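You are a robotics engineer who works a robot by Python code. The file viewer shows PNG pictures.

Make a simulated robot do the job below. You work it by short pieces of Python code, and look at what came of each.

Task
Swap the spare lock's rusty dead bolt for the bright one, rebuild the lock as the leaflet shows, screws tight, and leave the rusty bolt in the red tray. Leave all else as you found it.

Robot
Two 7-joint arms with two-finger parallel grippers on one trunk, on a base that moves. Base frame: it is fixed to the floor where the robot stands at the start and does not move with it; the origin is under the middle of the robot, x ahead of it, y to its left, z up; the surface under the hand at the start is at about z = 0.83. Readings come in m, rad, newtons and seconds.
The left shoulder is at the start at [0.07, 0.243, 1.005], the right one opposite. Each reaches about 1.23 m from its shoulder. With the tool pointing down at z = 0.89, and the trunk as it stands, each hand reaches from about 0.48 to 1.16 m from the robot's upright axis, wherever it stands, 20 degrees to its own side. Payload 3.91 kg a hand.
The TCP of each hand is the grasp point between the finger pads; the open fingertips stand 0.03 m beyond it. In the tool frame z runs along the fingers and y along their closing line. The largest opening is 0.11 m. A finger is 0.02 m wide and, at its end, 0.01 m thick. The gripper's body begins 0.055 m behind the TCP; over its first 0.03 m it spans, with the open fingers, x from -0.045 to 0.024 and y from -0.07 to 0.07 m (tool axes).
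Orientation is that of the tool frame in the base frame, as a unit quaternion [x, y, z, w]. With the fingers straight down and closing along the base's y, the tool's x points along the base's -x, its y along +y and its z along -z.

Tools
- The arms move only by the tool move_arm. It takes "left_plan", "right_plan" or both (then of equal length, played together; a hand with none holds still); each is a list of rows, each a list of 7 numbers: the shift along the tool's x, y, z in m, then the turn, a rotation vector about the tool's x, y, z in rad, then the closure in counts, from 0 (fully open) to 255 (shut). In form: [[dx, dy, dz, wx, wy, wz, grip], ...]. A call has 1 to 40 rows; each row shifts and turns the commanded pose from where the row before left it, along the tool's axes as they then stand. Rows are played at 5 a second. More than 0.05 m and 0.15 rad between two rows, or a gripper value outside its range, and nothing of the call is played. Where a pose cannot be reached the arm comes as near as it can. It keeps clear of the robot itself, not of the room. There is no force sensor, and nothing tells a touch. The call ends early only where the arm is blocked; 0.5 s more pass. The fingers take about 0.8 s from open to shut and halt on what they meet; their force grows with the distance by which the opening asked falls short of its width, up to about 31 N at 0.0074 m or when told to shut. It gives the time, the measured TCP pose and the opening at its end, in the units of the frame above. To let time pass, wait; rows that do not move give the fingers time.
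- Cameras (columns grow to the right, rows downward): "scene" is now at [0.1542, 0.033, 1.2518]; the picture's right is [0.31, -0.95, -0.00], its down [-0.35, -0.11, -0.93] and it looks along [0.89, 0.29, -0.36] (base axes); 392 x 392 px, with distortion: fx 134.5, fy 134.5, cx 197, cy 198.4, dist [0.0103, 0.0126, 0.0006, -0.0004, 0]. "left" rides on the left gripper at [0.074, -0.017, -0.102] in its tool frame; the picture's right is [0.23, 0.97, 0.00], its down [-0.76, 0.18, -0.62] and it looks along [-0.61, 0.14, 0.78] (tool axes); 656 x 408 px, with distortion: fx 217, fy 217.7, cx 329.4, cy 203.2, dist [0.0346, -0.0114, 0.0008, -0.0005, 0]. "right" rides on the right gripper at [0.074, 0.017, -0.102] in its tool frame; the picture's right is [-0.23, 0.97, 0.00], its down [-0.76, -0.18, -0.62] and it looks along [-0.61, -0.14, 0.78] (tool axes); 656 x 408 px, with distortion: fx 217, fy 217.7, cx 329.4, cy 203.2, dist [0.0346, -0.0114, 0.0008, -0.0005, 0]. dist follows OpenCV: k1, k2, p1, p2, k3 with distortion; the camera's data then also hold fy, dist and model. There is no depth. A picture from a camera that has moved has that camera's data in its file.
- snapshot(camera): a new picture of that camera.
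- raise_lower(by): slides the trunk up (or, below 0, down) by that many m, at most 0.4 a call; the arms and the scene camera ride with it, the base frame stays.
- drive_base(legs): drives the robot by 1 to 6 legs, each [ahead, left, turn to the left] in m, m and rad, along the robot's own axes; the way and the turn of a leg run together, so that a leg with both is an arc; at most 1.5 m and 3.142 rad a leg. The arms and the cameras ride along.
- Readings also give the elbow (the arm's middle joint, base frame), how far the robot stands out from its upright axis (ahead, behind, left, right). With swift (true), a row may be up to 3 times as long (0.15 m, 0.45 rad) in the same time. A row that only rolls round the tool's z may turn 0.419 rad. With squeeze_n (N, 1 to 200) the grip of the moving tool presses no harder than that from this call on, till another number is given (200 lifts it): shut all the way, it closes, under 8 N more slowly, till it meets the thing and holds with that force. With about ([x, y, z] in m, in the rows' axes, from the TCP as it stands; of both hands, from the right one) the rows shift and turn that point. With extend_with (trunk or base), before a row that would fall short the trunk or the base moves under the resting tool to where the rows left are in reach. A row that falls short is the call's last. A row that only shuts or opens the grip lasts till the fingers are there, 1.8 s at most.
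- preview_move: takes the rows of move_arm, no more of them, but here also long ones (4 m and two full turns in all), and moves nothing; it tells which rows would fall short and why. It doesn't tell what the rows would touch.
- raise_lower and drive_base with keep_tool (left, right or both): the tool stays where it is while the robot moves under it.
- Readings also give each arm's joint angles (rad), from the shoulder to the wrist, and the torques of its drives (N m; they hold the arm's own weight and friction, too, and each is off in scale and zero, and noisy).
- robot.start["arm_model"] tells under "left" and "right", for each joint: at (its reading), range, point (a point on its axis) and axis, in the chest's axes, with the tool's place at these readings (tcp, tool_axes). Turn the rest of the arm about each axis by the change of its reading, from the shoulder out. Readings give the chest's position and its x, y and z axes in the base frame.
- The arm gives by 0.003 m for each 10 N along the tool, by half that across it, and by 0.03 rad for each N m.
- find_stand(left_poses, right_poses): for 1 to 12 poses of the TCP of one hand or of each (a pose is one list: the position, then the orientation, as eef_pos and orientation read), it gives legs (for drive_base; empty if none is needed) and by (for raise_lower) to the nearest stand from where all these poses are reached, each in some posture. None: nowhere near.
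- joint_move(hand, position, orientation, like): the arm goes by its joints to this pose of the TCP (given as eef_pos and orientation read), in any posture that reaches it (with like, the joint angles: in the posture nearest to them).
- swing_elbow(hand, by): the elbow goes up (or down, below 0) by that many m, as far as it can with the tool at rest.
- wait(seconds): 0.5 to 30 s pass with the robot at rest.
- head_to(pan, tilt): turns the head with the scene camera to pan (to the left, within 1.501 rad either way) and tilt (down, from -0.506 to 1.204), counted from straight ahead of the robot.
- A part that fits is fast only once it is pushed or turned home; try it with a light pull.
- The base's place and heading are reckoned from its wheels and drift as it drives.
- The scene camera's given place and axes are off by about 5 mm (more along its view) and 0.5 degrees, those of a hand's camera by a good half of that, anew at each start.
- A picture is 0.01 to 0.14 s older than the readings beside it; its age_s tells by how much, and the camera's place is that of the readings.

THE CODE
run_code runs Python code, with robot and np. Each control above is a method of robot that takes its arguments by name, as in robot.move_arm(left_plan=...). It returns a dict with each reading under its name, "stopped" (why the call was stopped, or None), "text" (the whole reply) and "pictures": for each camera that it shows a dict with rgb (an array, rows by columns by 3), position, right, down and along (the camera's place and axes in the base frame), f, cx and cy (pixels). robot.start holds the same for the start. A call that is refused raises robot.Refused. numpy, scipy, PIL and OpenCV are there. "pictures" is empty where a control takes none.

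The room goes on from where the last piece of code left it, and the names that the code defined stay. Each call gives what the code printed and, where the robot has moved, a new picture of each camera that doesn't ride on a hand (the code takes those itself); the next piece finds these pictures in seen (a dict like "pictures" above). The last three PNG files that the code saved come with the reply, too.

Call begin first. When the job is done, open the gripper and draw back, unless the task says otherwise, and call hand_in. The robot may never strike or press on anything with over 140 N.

Request:
begin()

```text
The code runs in /workdir/runs/start0.
time: 0.0
left_eef_pos: [0.6911, 0.467, 0.9998]
left_orientation: [0.0, 1.0, 0.0, -0.001]
left_opening: 0.1099
left_joint angles: [1.382, 1.161, -0.951, 1.873, 1.625, -2.012, 0.7]
left_joint torques: [34.7, 6.81, 17.08, 0.38, -0.22, -0.06, -0.06]
left_elbow: [0.3163, 0.7256, 0.9778]
right_eef_pos: [0.9086, -0.126, 0.9917]
right_orientation: [-0.001, 1.0, 0.0, 0.0]
right_opening: 0.1099
right_joint angles: [1.484, 0.442, -1.049, 1.36, 1.367, -2.018, 0.85]
right_joint torques: [55.45, 4.83, 20.37, 7.77, 0.19, 0.4, 0.19]
right_elbow: [0.5744, -0.4447, 0.9806]
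trunk travel left (down, up): [-0.45, 0.49]
robot x, y, heading: [0.0014, -0.0041, -0.001]
stands out: [0.976, 0.27, 0.823, 0.541]
chest position: [0.0113, 0.0012, 1.0028]
chest axes: [[0.9999, 0.0, -0.0101], [0.0, 1.0, -0.0026], [0.0101, 0.0026, 0.9999]]
head pan, tilt: [0.314, 0.363]
at 0 s; pictures: scene
```

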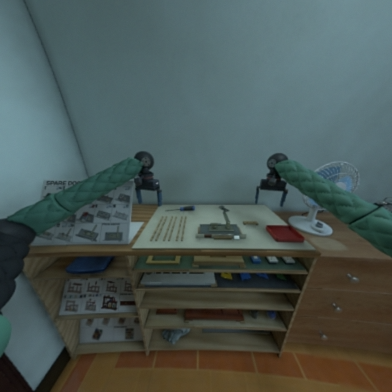

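```python
from PIL import Image
import cv2, json
print(robot.start.keys())
print(robot.start['arm_model'])
def save(p,name,scale=1):
    im=Image.fromarray(p['rgb'])
    if scale!=1: im=im.resize((int(im.width*scale),int(im.height*scale)),Image.LANCZOS)
    im.save(name)
r=robot.snapshot(camera='left'); print(r.keys()); print(r['text']); pl=r['pictures']['left']; save(pl,'l.png',2)
print({k:v for k,v in pl.items() if k!='rgb'})
r=robot.snapshot(camera='right'); pr=r['pictures']['right']; save(pr,'r.png',2)
r=robot.snapshot(camera='scene'); ps=r['pictures']['scene']; save(ps,'s.png',3)
```

```text
dict_keys(['stopped', 'text', 'time', 'left_eef_pos', 'left_orientation', 'left_opening', 'left_joint angles', 'left_joint torques', 'left_elbow', 'right_eef_pos', 'right_orientation', 'right_opening', 'right_joint angles', 'right_joint torques', 'right_elbow', 'trunk travel left (down, up)', 'robot x, y, heading', 'stands out', 'chest position', 'chest axes', 'head pan, tilt', 'pictures', 'arm_model'])
{'left': {'at': [1.3816, 1.16012, -0.95138, 1.87204, 1.62473, -2.01271, 0.69918], 'range': [[-1.15192, 2.96706], [-0.40143, 2.56563], [-2.56563, 2.56563], [0.03491, 2.51327], [-2.86234, 2.86234], [-2.00713, 2.00713], [-3.00197, 3.00197]], 'point': [[0.0598, 0.1533, 0.0018], [0.0598, 0.2399, 0.002], [0.1236, 0.3887, -0.0092], [0.3034, 0.7237, -0.019], [0.4358, 0.6594, 0.0534], [0.6678, 0.4613, 0.2021], [0.6689, 0.4615, 0.1471]], 'axis': [[0.0, -1.0, -0.0026], [0.1782, -0.0025, 0.984], [-0.3929, -0.917, 0.0688], [0.3787, -0.2295, -0.8966], [-0.6837, 0.5837, -0.4381], [-0.6433, -0.7654, -0.0158], [-0.019, -0.0046, 0.9998]], 'slides': [False, False, False, False, False, False, False], 'tcp': [0.6715, 0.4622, 0.0121], 'tool_axes': [[-0.9998, -0.0001, -0.019], [-0.0001, 1.0, 0.0046],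 [0.019, 0.0046, -0.9998]]}, 'right': {'at': [1.48283, 0.4407, -1.04807, 1.35961, 1.36729, -2.0169, 0.8491], 'range': [[-1.15192, 2.96706], [-0.40143, 2.56563], [-2.56563, 2.56563], [0.03491, 2.51327], [-2.86234, 2.86234], [-2.00713, 2.00713], [-3.00197, 3.00197]], 'point': [[0.0598, -0.1584, 0.001], [0.0598, -0.2451, 0.0007], [0.2061, -0.3143, -0.0109], [0.5626, -0.4466, -0.0205], [0.686, -0.3603, 0.0444], [0.8854, -0.1309, 0.1956], [0.8865, -0.1307, 0.1407]], 'axis': [[0.0, -1.0, -0.0026], [-0.0779, 0.0026, -0.997], [0.9017, -0.4264, -0.0715], [-0.1448, -0.4538, 0.8793], [0.5874, 0.6757, 0.4455], [0.7505, -0.6607, 0.0125], [0.0196, 0.0034, -0.9998]], 'slides': [False, False, False, False, False, False, False], 'tcp': [0.8891, -0.1303, 0.0057], 'tool_axes': [[-0.9998, 0.0001, -0.0196], [0.0001, 1.0, 0.0034], [0.0196, 0.0034, -0.9998]]}}
dict_keys(['stopped', 'text', 'taken', 'pictures'])
taken
{'position': array([0.6179, 0.4496, 1.1038]), 'right': array([-0.2276,  0.9737, -0.0013]), 'down': array([0.7618, 0.1789, 0.6225]), 'along': array([ 0.6065,  0.1407, -0.7826]), 'f': 217.0, 'cx': 329.4, 'cy': 203.2, 'fy': 217.7, 'dist': array([ 0.0346, -0.0114,  0.0008, -0.0005,  0.    ]), 'model': 'radial', 'age_s': 0.103}
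at 0 s; pictures: l.png, r.png, s.png
```

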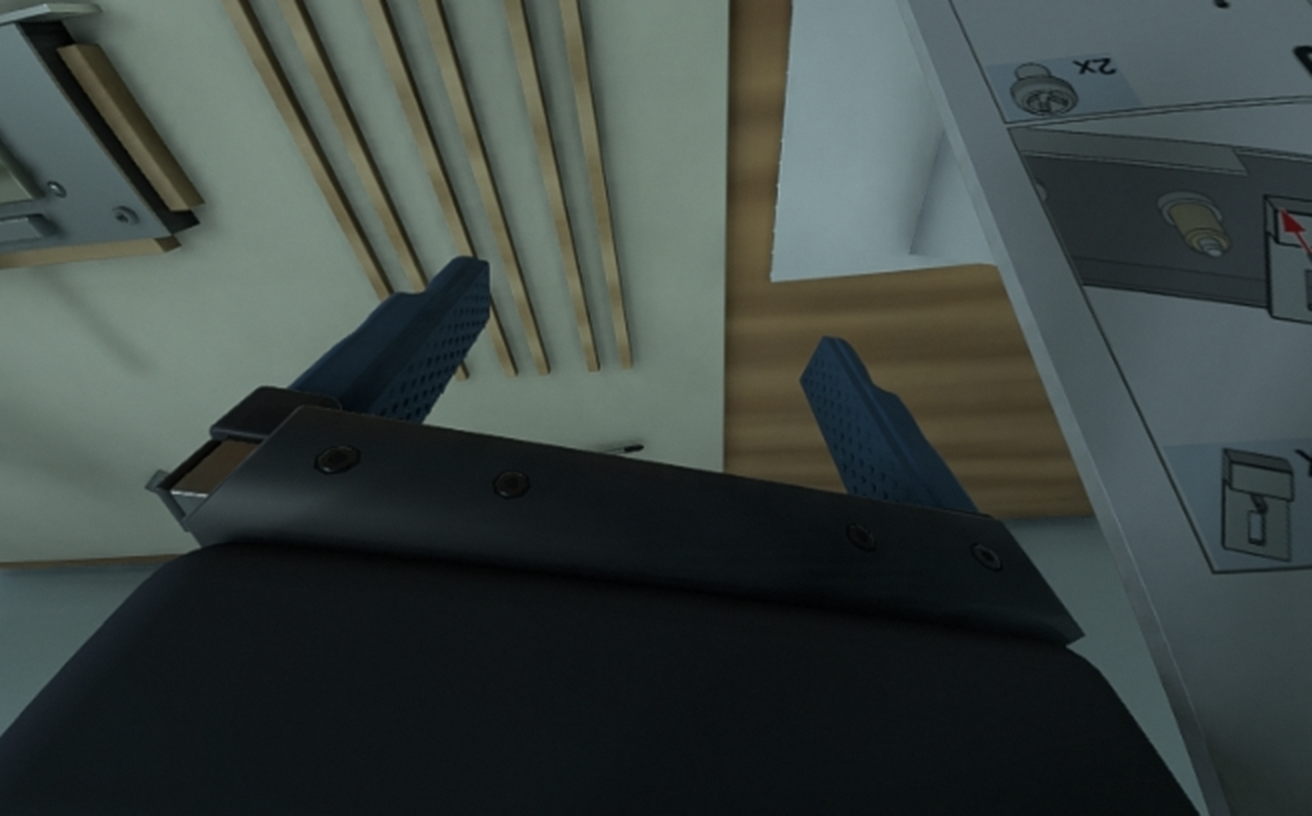

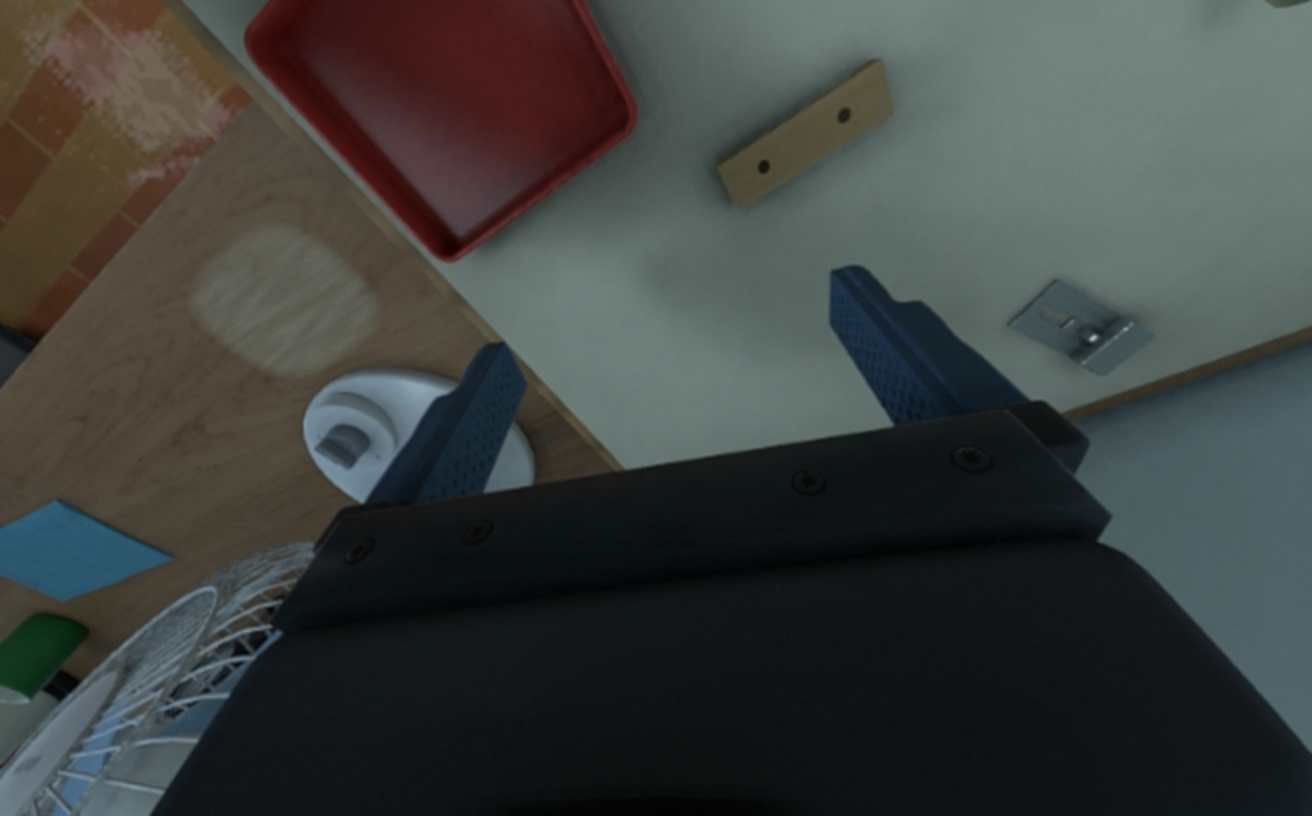

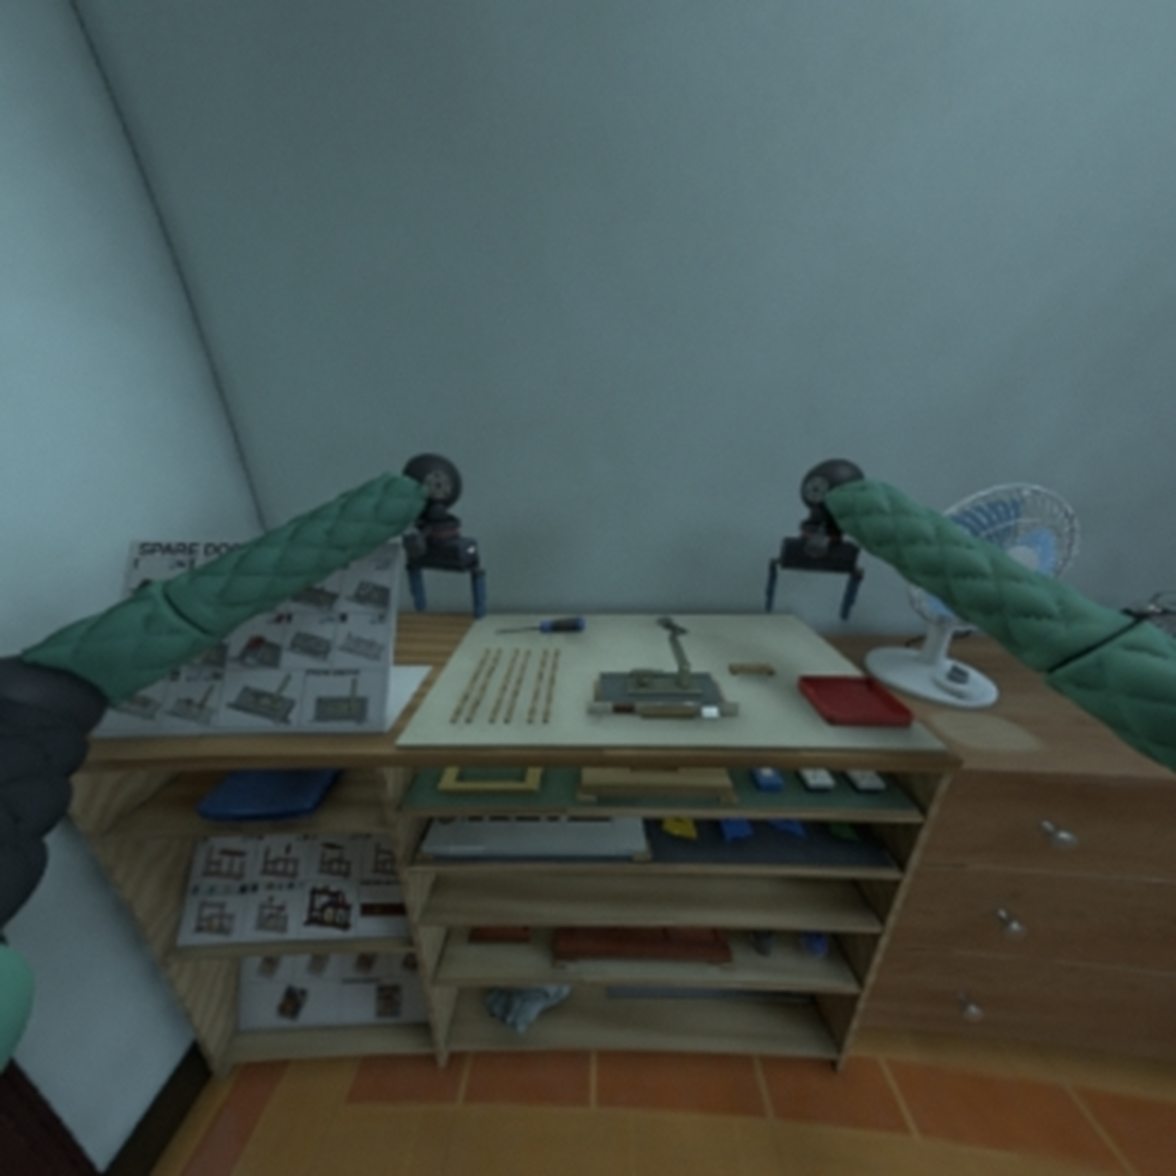

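```python
from scipy.spatial.transform import Rotation as Rot, Slerp
from PIL import ImageDraw
import time
np.set_printoptions(precision=4,suppress=True,linewidth=160)
def K_of(p): return np.array([[p['f'],0,p['cx']],[0,p.get('fy',p['f']),p['cy']],[0,0,1.]])
def Rc(p):
    M=np.array([p['right'],p['down'],p['along']]).T
    u,s,vt=np.linalg.svd(M); return u@vt
def ray(p,uv):
    uv=np.array(uv,float).reshape(-1,1,2)
    n=cv2.undistortPointsIter(uv,K_of(p),np.array(p['dist']),None,None,(cv2.TERM_CRITERIA_COUNT|cv2.TERM_CRITERIA_EPS,50,1e-9)).reshape(-1,2)
    d=np.c_[n,np.ones(len(n))]@Rc(p).T
    return d/np.linalg.norm(d,axis=1,keepdims=True)
def onz(p,uv,z):
    d=ray(p,uv); o=np.array(p['position'])
    t=(z-o[2])/d[:,2]
    return np.squeeze(o+d*t[:,None])
def proj(p,P):
    P=np.array(P,float).reshape(-1,3)
    c=(P-np.array(p['position']))@Rc(p)
    x=c[:,0]/c[:,2]; y=c[:,1]/c[:,2]
    k1,k2,p1,p2,k3=p['dist']; r2=x*x+y*y
    rad=1+k1*r2+k2*r2*r2+k3*r2**3
    xd=x*rad+2*p1*x*y+p2*(r2+2*x*x); yd=y*rad+p1*(r2+2*y*y)+2*p2*x*y
    uv=np.c_[p['f']*xd+p['cx'],p.get('fy',p['f'])*yd+p['cy']]
    uv[(c[:,2]<=0.005)|(r2>4.5)]=-1000
    return uv
def tri(obs):
    A=np.zeros((3,3));b=np.zeros(3)
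    for p,uv in obs:
        d=ray(p,uv)[0]; M=np.eye(3)-np.outer(d,d); A+=M; b+=M@np.array(p['position'])
    X=np.linalg.solve(A,b)
    return X,[np.round(proj(p,X)[0]-uv,1) for p,uv in obs]
for name,uv in dict(matFL=(398,745),matFR=(948,750),matBL=(484,616),matBR=(793,614),lock=(660,700),leafBL=(90,738),leafBR=(385,730),tray=(855,705),sd=(560,627)).items():
    print(name,onz(ps,np.array(uv)/3,0.83))
print({k:v for k,v in ps.items() if k!='rgb'})
```

```text
matFL [0.5183 0.4498 0.83  ]
matFR [ 0.7583 -0.309   0.83  ]
matBL [0.9586 0.5802 0.83  ]
matBR [ 1.2134 -0.1651  0.83  ]
lock [0.7448 0.1004 0.83  ]
leafBL [0.4041 0.8911 0.83  ]
leafBR [0.5388 0.4928 0.83  ]
tray [ 0.8342 -0.2131  0.83  ]
sd [0.9585 0.3729 0.83  ]
{'position': array([0.1542, 0.033 , 1.2518]), 'right': array([ 0.3094, -0.9509, -0.0007]), 'down': array([-0.3466, -0.1121, -0.9313]), 'along': array([ 0.8855,  0.2884, -0.3643]), 'f': 134.5, 'cx': 197.0, 'cy': 198.4, 'fy': 134.5, 'dist': array([ 0.0103,  0.0126,  0.0006, -0.0004,  0.    ]), 'model': 'radial', 'age_s': 0.095}
at 0 s; pictures: none, as the robot has not moved
```

```python
TH=0.31
Rb=Rot.from_euler('z',TH).as_matrix()
def B2W(p): return Rb@np.array(p,float)
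def W2B(p): return np.array(p,float)@Rb
def on_plane(p,uv,P0,n):
    d=ray(p,uv); o=np.array(p['position']); t=((np.array(P0)-o)@n)/(d@n); return np.squeeze(o+d*t[:,None])
print(W2B(on_plane(ps,np.array([400,543])/3,B2W([0,0.305,0]),B2W([0,1,0]))))
print(W2B(on_plane(ps,np.array([131,541])/3,B2W([0,0.725,0]),B2W([0,1,0]))))
print(W2B(onz(ps,np.array([385,730])/3,0.83)),W2B(onz(ps,np.array([90,738])/3,0.83)))
print('hands',W2B(robot.start['left_eef_pos']),W2B(robot.start['right_eef_pos']))
print('fan',W2B(onz(ps,np.array([930,675])/3,0.83)))
S=dict(robot.start)
GRIP={'left':0,'right':0}
def upd(r):
    for k,v in r.items():
        if k not in('pictures',): S[k]=v
    if r.get('stopped'): print('STOPPED',r['stopped'])
    return r
def pose(h): return np.array(S[h+'_eef_pos'],float),Rot.from_quat(S[h+'_orientation'])
def rows_between(p0,R0,p1,R1,grip,step=0.03,rstep=0.1,nmin=1):
    d=np.linalg.norm(p1-p0); a=(R0.inv()*R1).magnitude()
    n=max(nmin,int(np.ceil(d/step-1e-9)),int(np.ceil(a/rstep-1e-9)),1)
    rv=(R0.inv()*R1).as_rotvec()/n
    rows=[];R=R0
    for i in range(n):
        rows.append([float(x) for x in list(R.inv().apply((p1-p0)/n))+list(rv)]+[grip])
        R=R*Rot.from_rotvec(rv)
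    return rows
print(robot.preview_move(left_plan=[[0,0,-0.1,0,0,0,0]])['text'])
```

```text
[0.814  0.305  1.0877]
[0.8078 0.725  1.0903]
[0.6635 0.3049 0.83  ] [0.6567 0.7253 0.83  ]
hands [0.8006 0.2339 0.9998] [ 0.8269 -0.3972  0.9917]
fan [ 0.8243 -0.6526  0.83  ]
every row is in reach
at 0 s; pictures: scene
```

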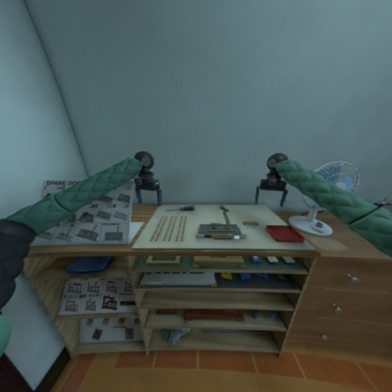

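```python
r=upd(robot.head_to(pan=1.3,tilt=0.5)); print(r['pictures'].keys()); a=robot.snapshot(camera='scene')['pictures']['scene']; save(a,'a.png',2.5)
r=upd(robot.head_to(pan=-0.9,tilt=0.5)); b=robot.snapshot(camera='scene')['pictures']['scene']; save(b,'b.png',2.5)
r=upd(robot.head_to(pan=0.31,tilt=0.6))
print(r['text'])
```

```text
dict_keys([])
time: 5.9
left_eef_pos: [0.6914, 0.4669, 0.9997]
left_orientation: [0.0, 1.0, -0.001, -0.001]
left_opening: 0.1099
left_joint angles: [1.381, 1.159, -0.951, 1.871, 1.625, -2.012, 0.7]
left_joint torques: [34.52, 6.84, 16.79, 0.0, -0.28, -0.16, -0.09]
left_elbow: [0.3165, 0.7265, 0.9814]
right_eef_pos: [0.9085, -0.126, 0.9912]
right_orientation: [-0.001, 1.0, -0.001, -0.001]
right_opening: 0.1099
right_joint angles: [1.482, 0.44, -1.049, 1.36, 1.367, -2.018, 0.85]
right_joint torques: [55.51, 6.47, 20.34, 9.27, 0.08, 0.37, 0.13]
right_elbow: [0.5744, -0.4447, 0.9806]
trunk travel left (down, up): [-0.45, 0.49]
robot x, y, heading: [0.0014, -0.0041, -0.001]
stands out: [0.976, 0.27, 0.822, 0.541]
chest position: [0.0113, 0.0012, 1.0028]
chest axes: [[0.9999, 0.0, -0.0101], [0.0, 1.0, -0.0026], [0.0101, 0.0026, 0.9999]]
head pan, tilt: [0.309, 0.602]
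at 6 s; pictures: scene, a.png, b.png
```

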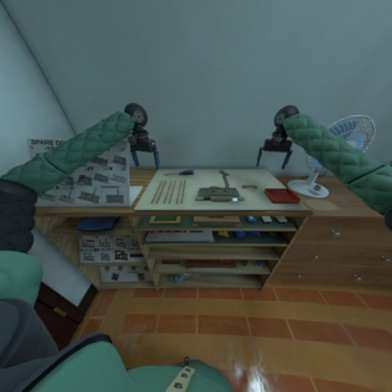

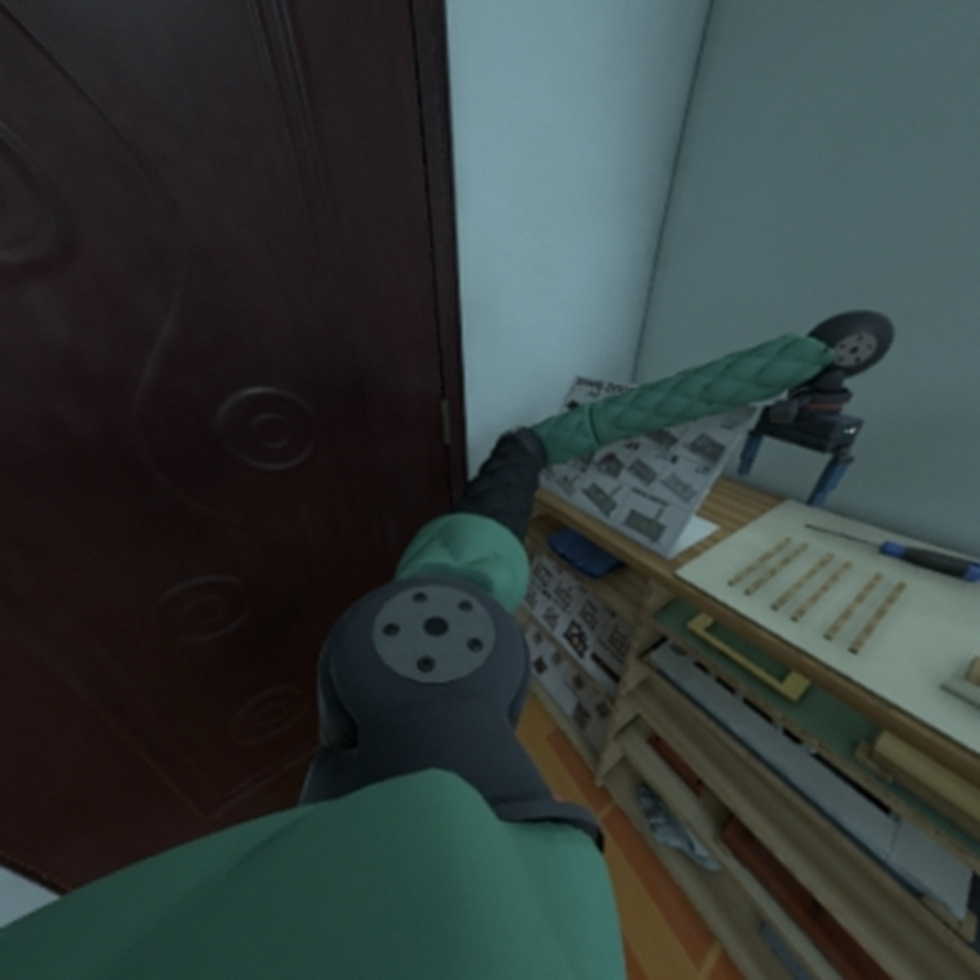

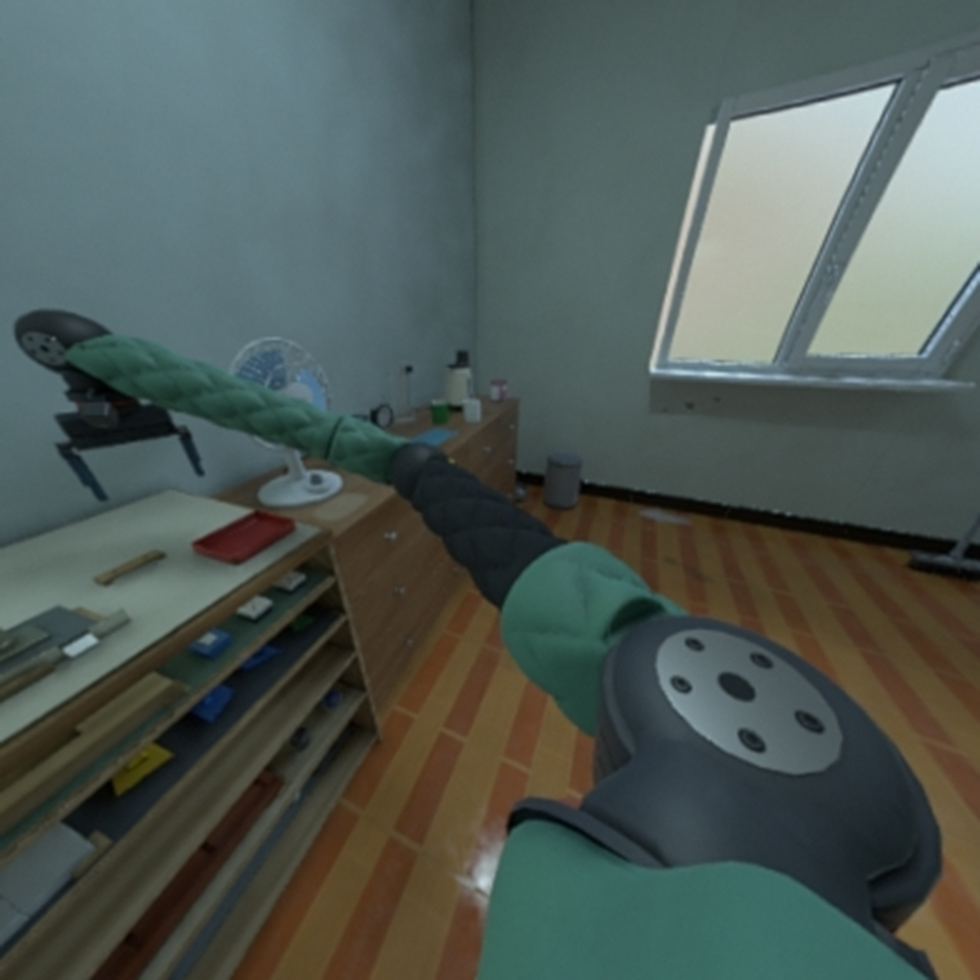

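```python
print(W2B(onz(a,np.array([[0,857],[65,890]])/2.5,0.0)))
print(W2B(onz(ps,np.array([[205,1075],[120,1172]])/3,0.0)))
def Rtool(z,x):
    z=np.array(z,float);z/=np.linalg.norm(z);x=np.array(x,float);x=x-z*(x@z);x/=np.linalg.norm(x)
    return Rot.from_matrix(np.array([x,np.cross(z,x),z]).T)
def RB(z,x): return Rtool(B2W(z),B2W(x))
p0,R0=pose('left')
p1=B2W([0.72,0.15,1.10]); 
R2=RB([0.8,0,-0.6],[0,0,-1]); p2=B2W([0.62,0.50,1.06])
rows=rows_between(p0,R0,p1,R0,0,0.5,1)+rows_between(p1,R0,p2,R2,0,0.1,0.3)
r=robot.preview_move(left_plan=rows); print(r)
```

```text
[[-0.7181  1.0732  0.    ]
 [-0.572   0.8956  0.    ]]
[[0.6278 0.7868 0.    ]
 [0.5311 0.8271 0.    ]]
{'stopped': None, 'text': 'every row is in reach', 'every row is in reach': '', 'pictures': {}}
at 6 s; pictures: scene
```

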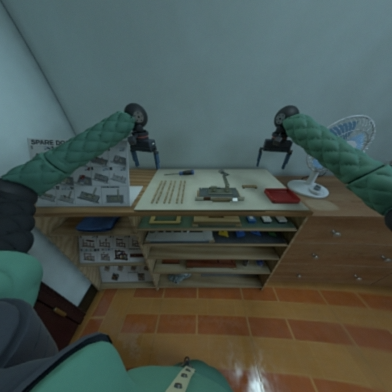

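```python
r=upd(robot.raise_lower(by=0.2))
r=upd(robot.drive_base(legs=[[0.04,-0.125,0],[0,0,0.31]]))
print(r['text'])
r=upd(robot.head_to(pan=0.0,tilt=0.7))
ps=robot.snapshot(camera='scene')['pictures']['scene']; save(ps,'s.png',3)
```

```text
time: 12.0
left_eef_pos: [0.551, 0.5345, 1.1996]
left_orientation: [-0.158, 0.988, -0.001, 0.0]
left_opening: 0.1099
left_joint angles: [1.391, 1.161, -0.956, 1.874, 1.632, -2.014, 0.703]
left_joint torques: [34.93, 6.15, 16.15, -0.18, -0.28, -0.19, -0.15]
left_elbow: [0.111, 0.6634, 1.181]
right_eef_pos: [0.941, 0.0379, 1.1914]
right_orientation: [-0.157, 0.988, -0.002, -0.001]
right_opening: 0.1099
right_joint angles: [1.485, 0.443, -1.049, 1.363, 1.372, -2.021, 0.852]
right_joint torques: [56.05, 5.39, 19.78, 8.25, -0.1, 0.05, 0.0]
right_elbow: [0.719, -0.3716, 1.1808]
trunk travel left (down, up): [-0.647, 0.293]
robot x, y, heading: [0.0393, -0.1271, 0.316]
stands out: [0.976, 0.27, 0.823, 0.542]
chest position: [0.0468, -0.1173, 1.2017]
chest axes: [[0.9505, 0.3106, -0.0101], [-0.3106, 0.9505, -0.0026], [0.0088, 0.0056, 0.9999]]
head pan, tilt: [0.309, 0.602]
at 13 s; pictures: scene, s.png
```

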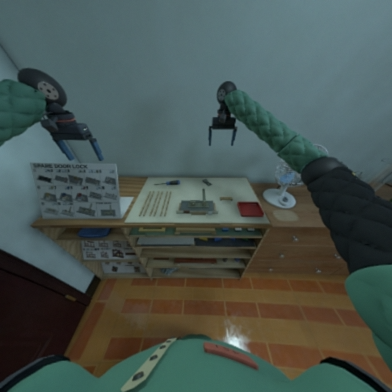

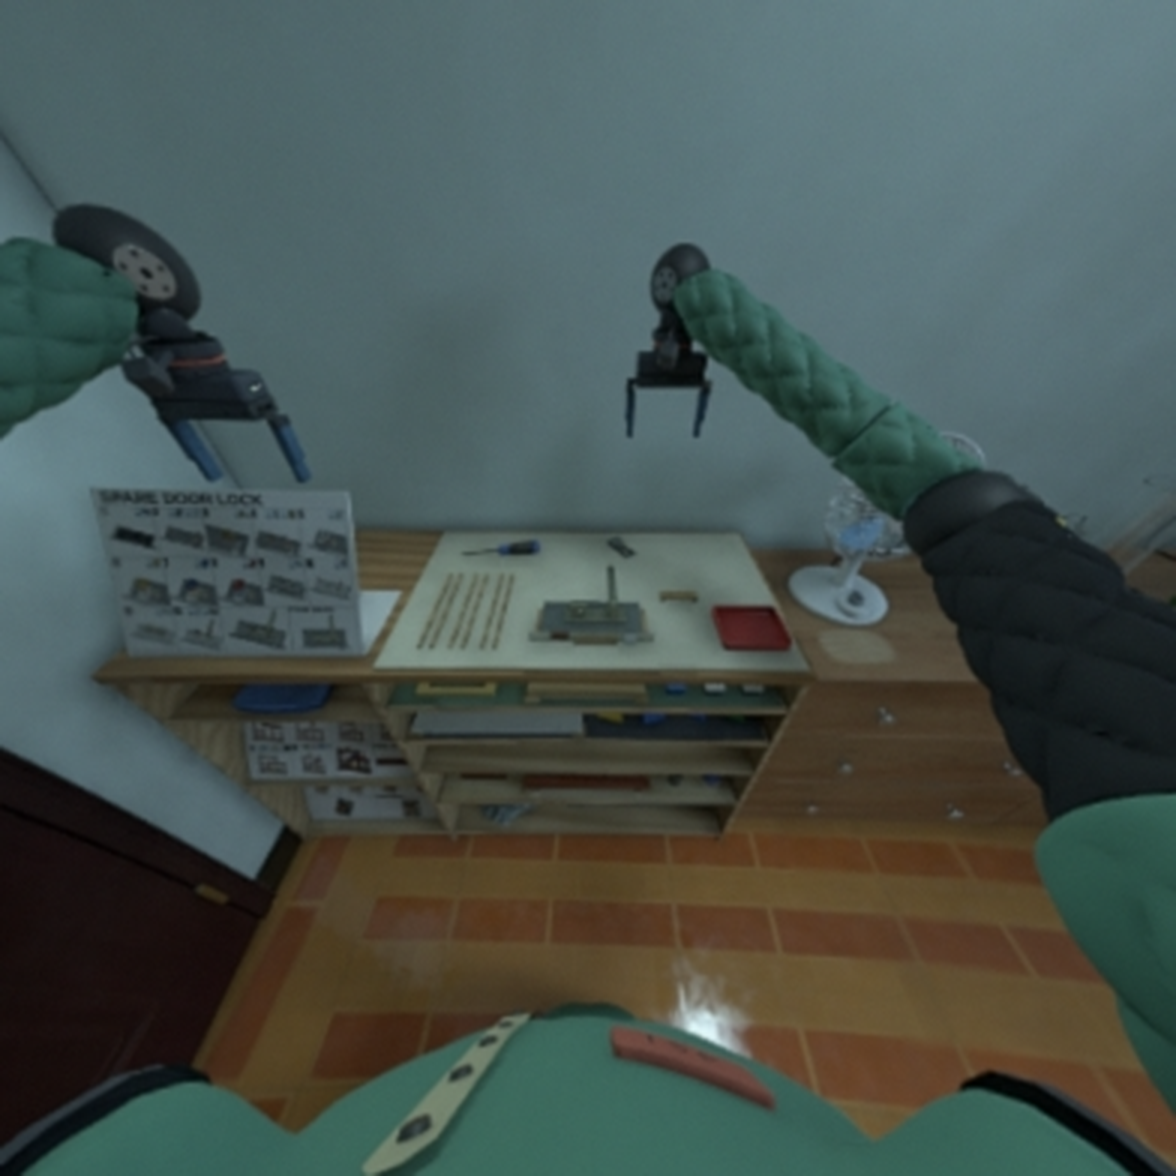

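```python
def play(h,rows,**kw):
    r=None
    for i in range(0,len(rows),40):
        r=upd(robot.move_arm(**{h+'_plan':rows[i:i+40]},**kw))
        if r.get('stopped'): print(r['text']); break
    return r
def goto(h,pb,R=None,grip=None,step=0.03,rstep=0.1,v=True,**kw):
    p0,R0=pose(h)
    if R is None: R=R0
    if grip is not None: GRIP[h]=grip
    r=play(h,rows_between(p0,R0,B2W(pb),R,GRIP[h],step,rstep),**kw)
    p,Rm=pose(h)
    if v: print(h,'at',W2B(p),'err mm',np.round((W2B(p)-pb)*1000,1),'rot err',np.round((R.inv()*Rm).as_rotvec(),4),'open',S[h+'_opening'],'elbow',W2B(S[h+'_elbow']),'t',S['time'])
    return r
PICS={}
def snap(c,name=None):
    p=robot.snapshot(camera=c)['pictures'][c]
    if c!='scene': p['tcp']=pose(c)
    if name: PICS[name]=p
    return p
def enh(rgb,g=None):
    x=rgb.astype(float); hi=np.percentile(x,99.5); x=np.clip(x/max(hi,1),0,1)**(g or 0.8)
    return (x*255).astype(np.uint8)
def rect(p,O,ex,ey,w,hh,res):
    # O: top-left corner (bench frame), ex: right, ey: down
    xs=(np.arange(int(round(w/res)))+.5)*res; ys=(np.arange(int(round(hh/res)))+.5)*res
    X,Y=np.meshgrid(xs,ys)
    P=np.array(O)+X[...,None]*np.array(ex)+Y[...,None]*np.array(ey)
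    uv=proj(p,P.reshape(-1,3)@Rb.T).reshape(X.shape+(2,)).astype(np.float32)
    return cv2.remap(p['rgb'],uv[...,0],uv[...,1],cv2.INTER_CUBIC)
Rl=RB([0.643,0,-0.766],[-1,0,-1])
goto('left',[0.63,0.48,1.18],Rl)
goto('left',[0.63,0.48,1.06],Rl)
p=snap('left','leaf0'); Image.fromarray(enh(p['rgb'])[::-1,::-1]).resize((1312,816),Image.LANCZOS).save('l.png')
im=rect(p,[0.735+0.085,0.74,0.96+0.147],[0,-1,0],[-0.5,0,-0.866],0.46,0.34,0.0003); Image.fromarray(enh(im)).save('a.png')
```

```text
left at [0.6268 0.4767 1.1822] err mm [-3.2 -3.3  2.2] rot err [0.0027 0.0023 0.0036] open 0.1099 elbow [0.0407 0.6519 1.2251] t 15.9
left at [0.6308 0.4826 1.0617] err mm [0.8 2.6 1.7] rot err [-0.004   0.004  -0.0024] open 0.1099 elbow [0.0297 0.6512 1.2337] t 17.3
at 17 s; pictures: scene, l.png, a.png
```

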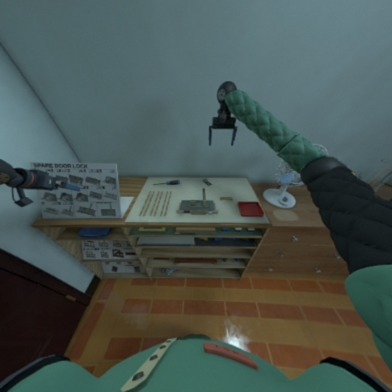

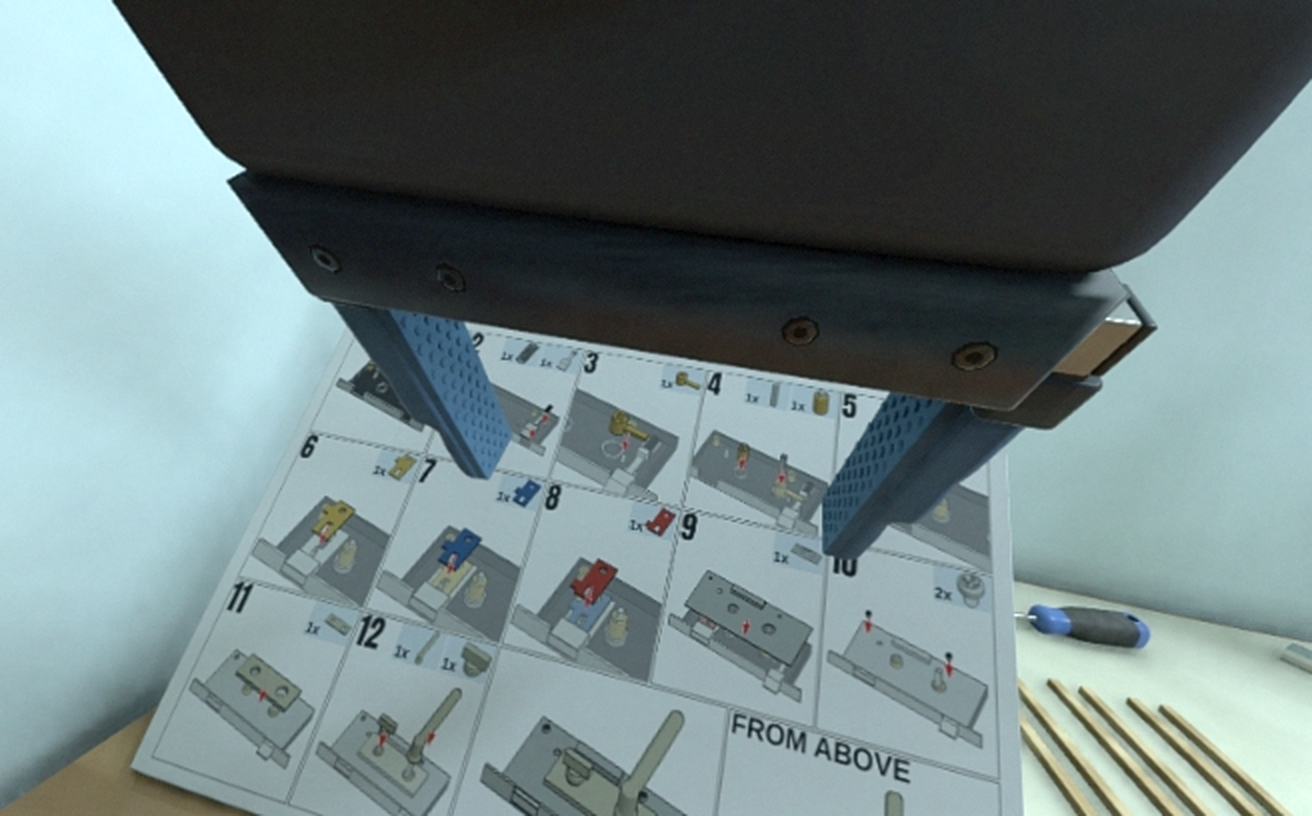

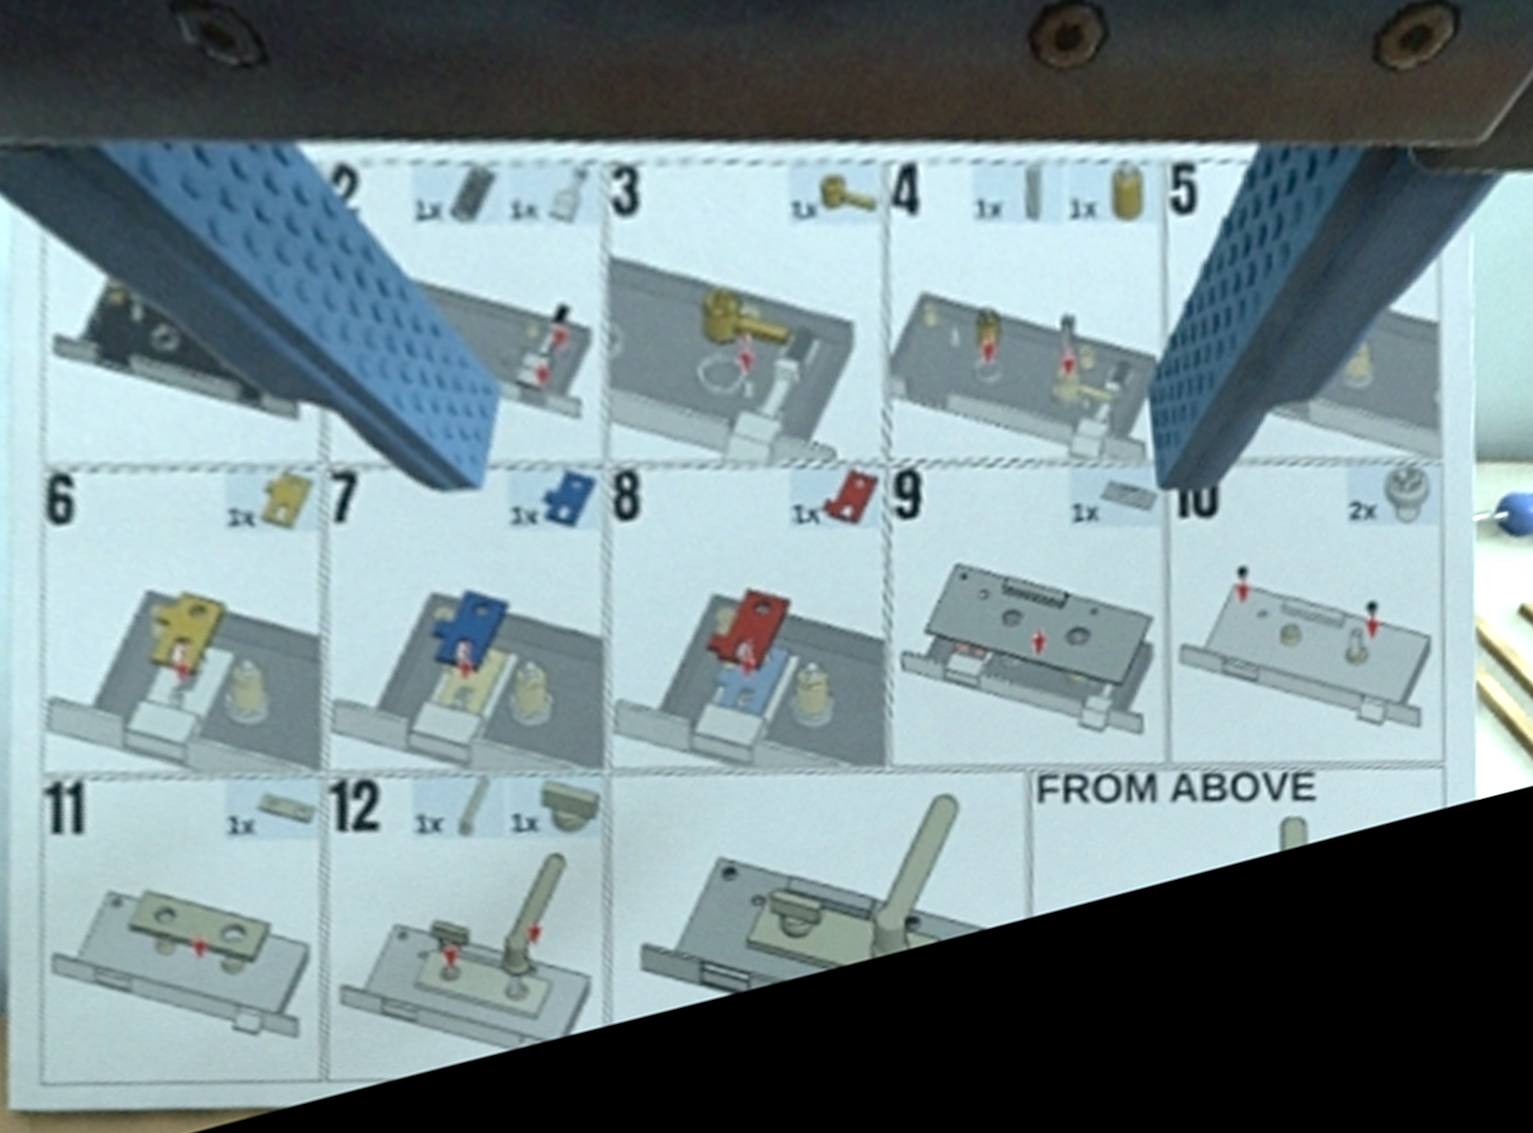

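```python
def leafshow(p,name,x0=0,y0=0,w=0.46,hh=0.34,res=0.0003,off=0.0):
    ey=np.array([-0.5,0,-0.866]);n=np.array([-0.866,0,0.5])
    im=rect(p,np.array([0.735+0.085,0.74-x0,0.96+0.147])+ey*y0+n*off,[0,-1,0],ey,w,hh,res); Image.fromarray(enh(im)).save(name)
goto('left',[0.70,0.37,1.13],Rl)
p=snap('left','leaf1'); leafshow(p,'a.png')
goto('left',[0.70,0.58,1.13],Rl)
p=snap('left','leaf2'); leafshow(p,'b.png')
goto('left',[0.61,0.40,0.99],Rl)
p=snap('left','leaf3'); leafshow(p,'c.png')
```

```text
left at [0.6959 0.3682 1.1313] err mm [-4.1 -1.8  1.3] rot err [-0.0005 -0.0046 -0.0022] open 0.1099 elbow [0.1596 0.6472 1.1905] t 18.9
left at [0.704  0.5805 1.1269] err mm [ 4.   0.5 -3.1] rot err [ 0.0028 -0.0038  0.0011] open 0.1099 elbow [0.0792 0.6554 1.2158] t 21.6
left at [0.6116 0.4028 0.9872] err mm [ 1.6  2.8 -2.8] rot err [ 0.0009 -0.0041  0.0018] open 0.1099 elbow [0.0539 0.6507 1.2204] t 23.8
at 24 s; pictures: scene, a.png, b.png, c.png
```

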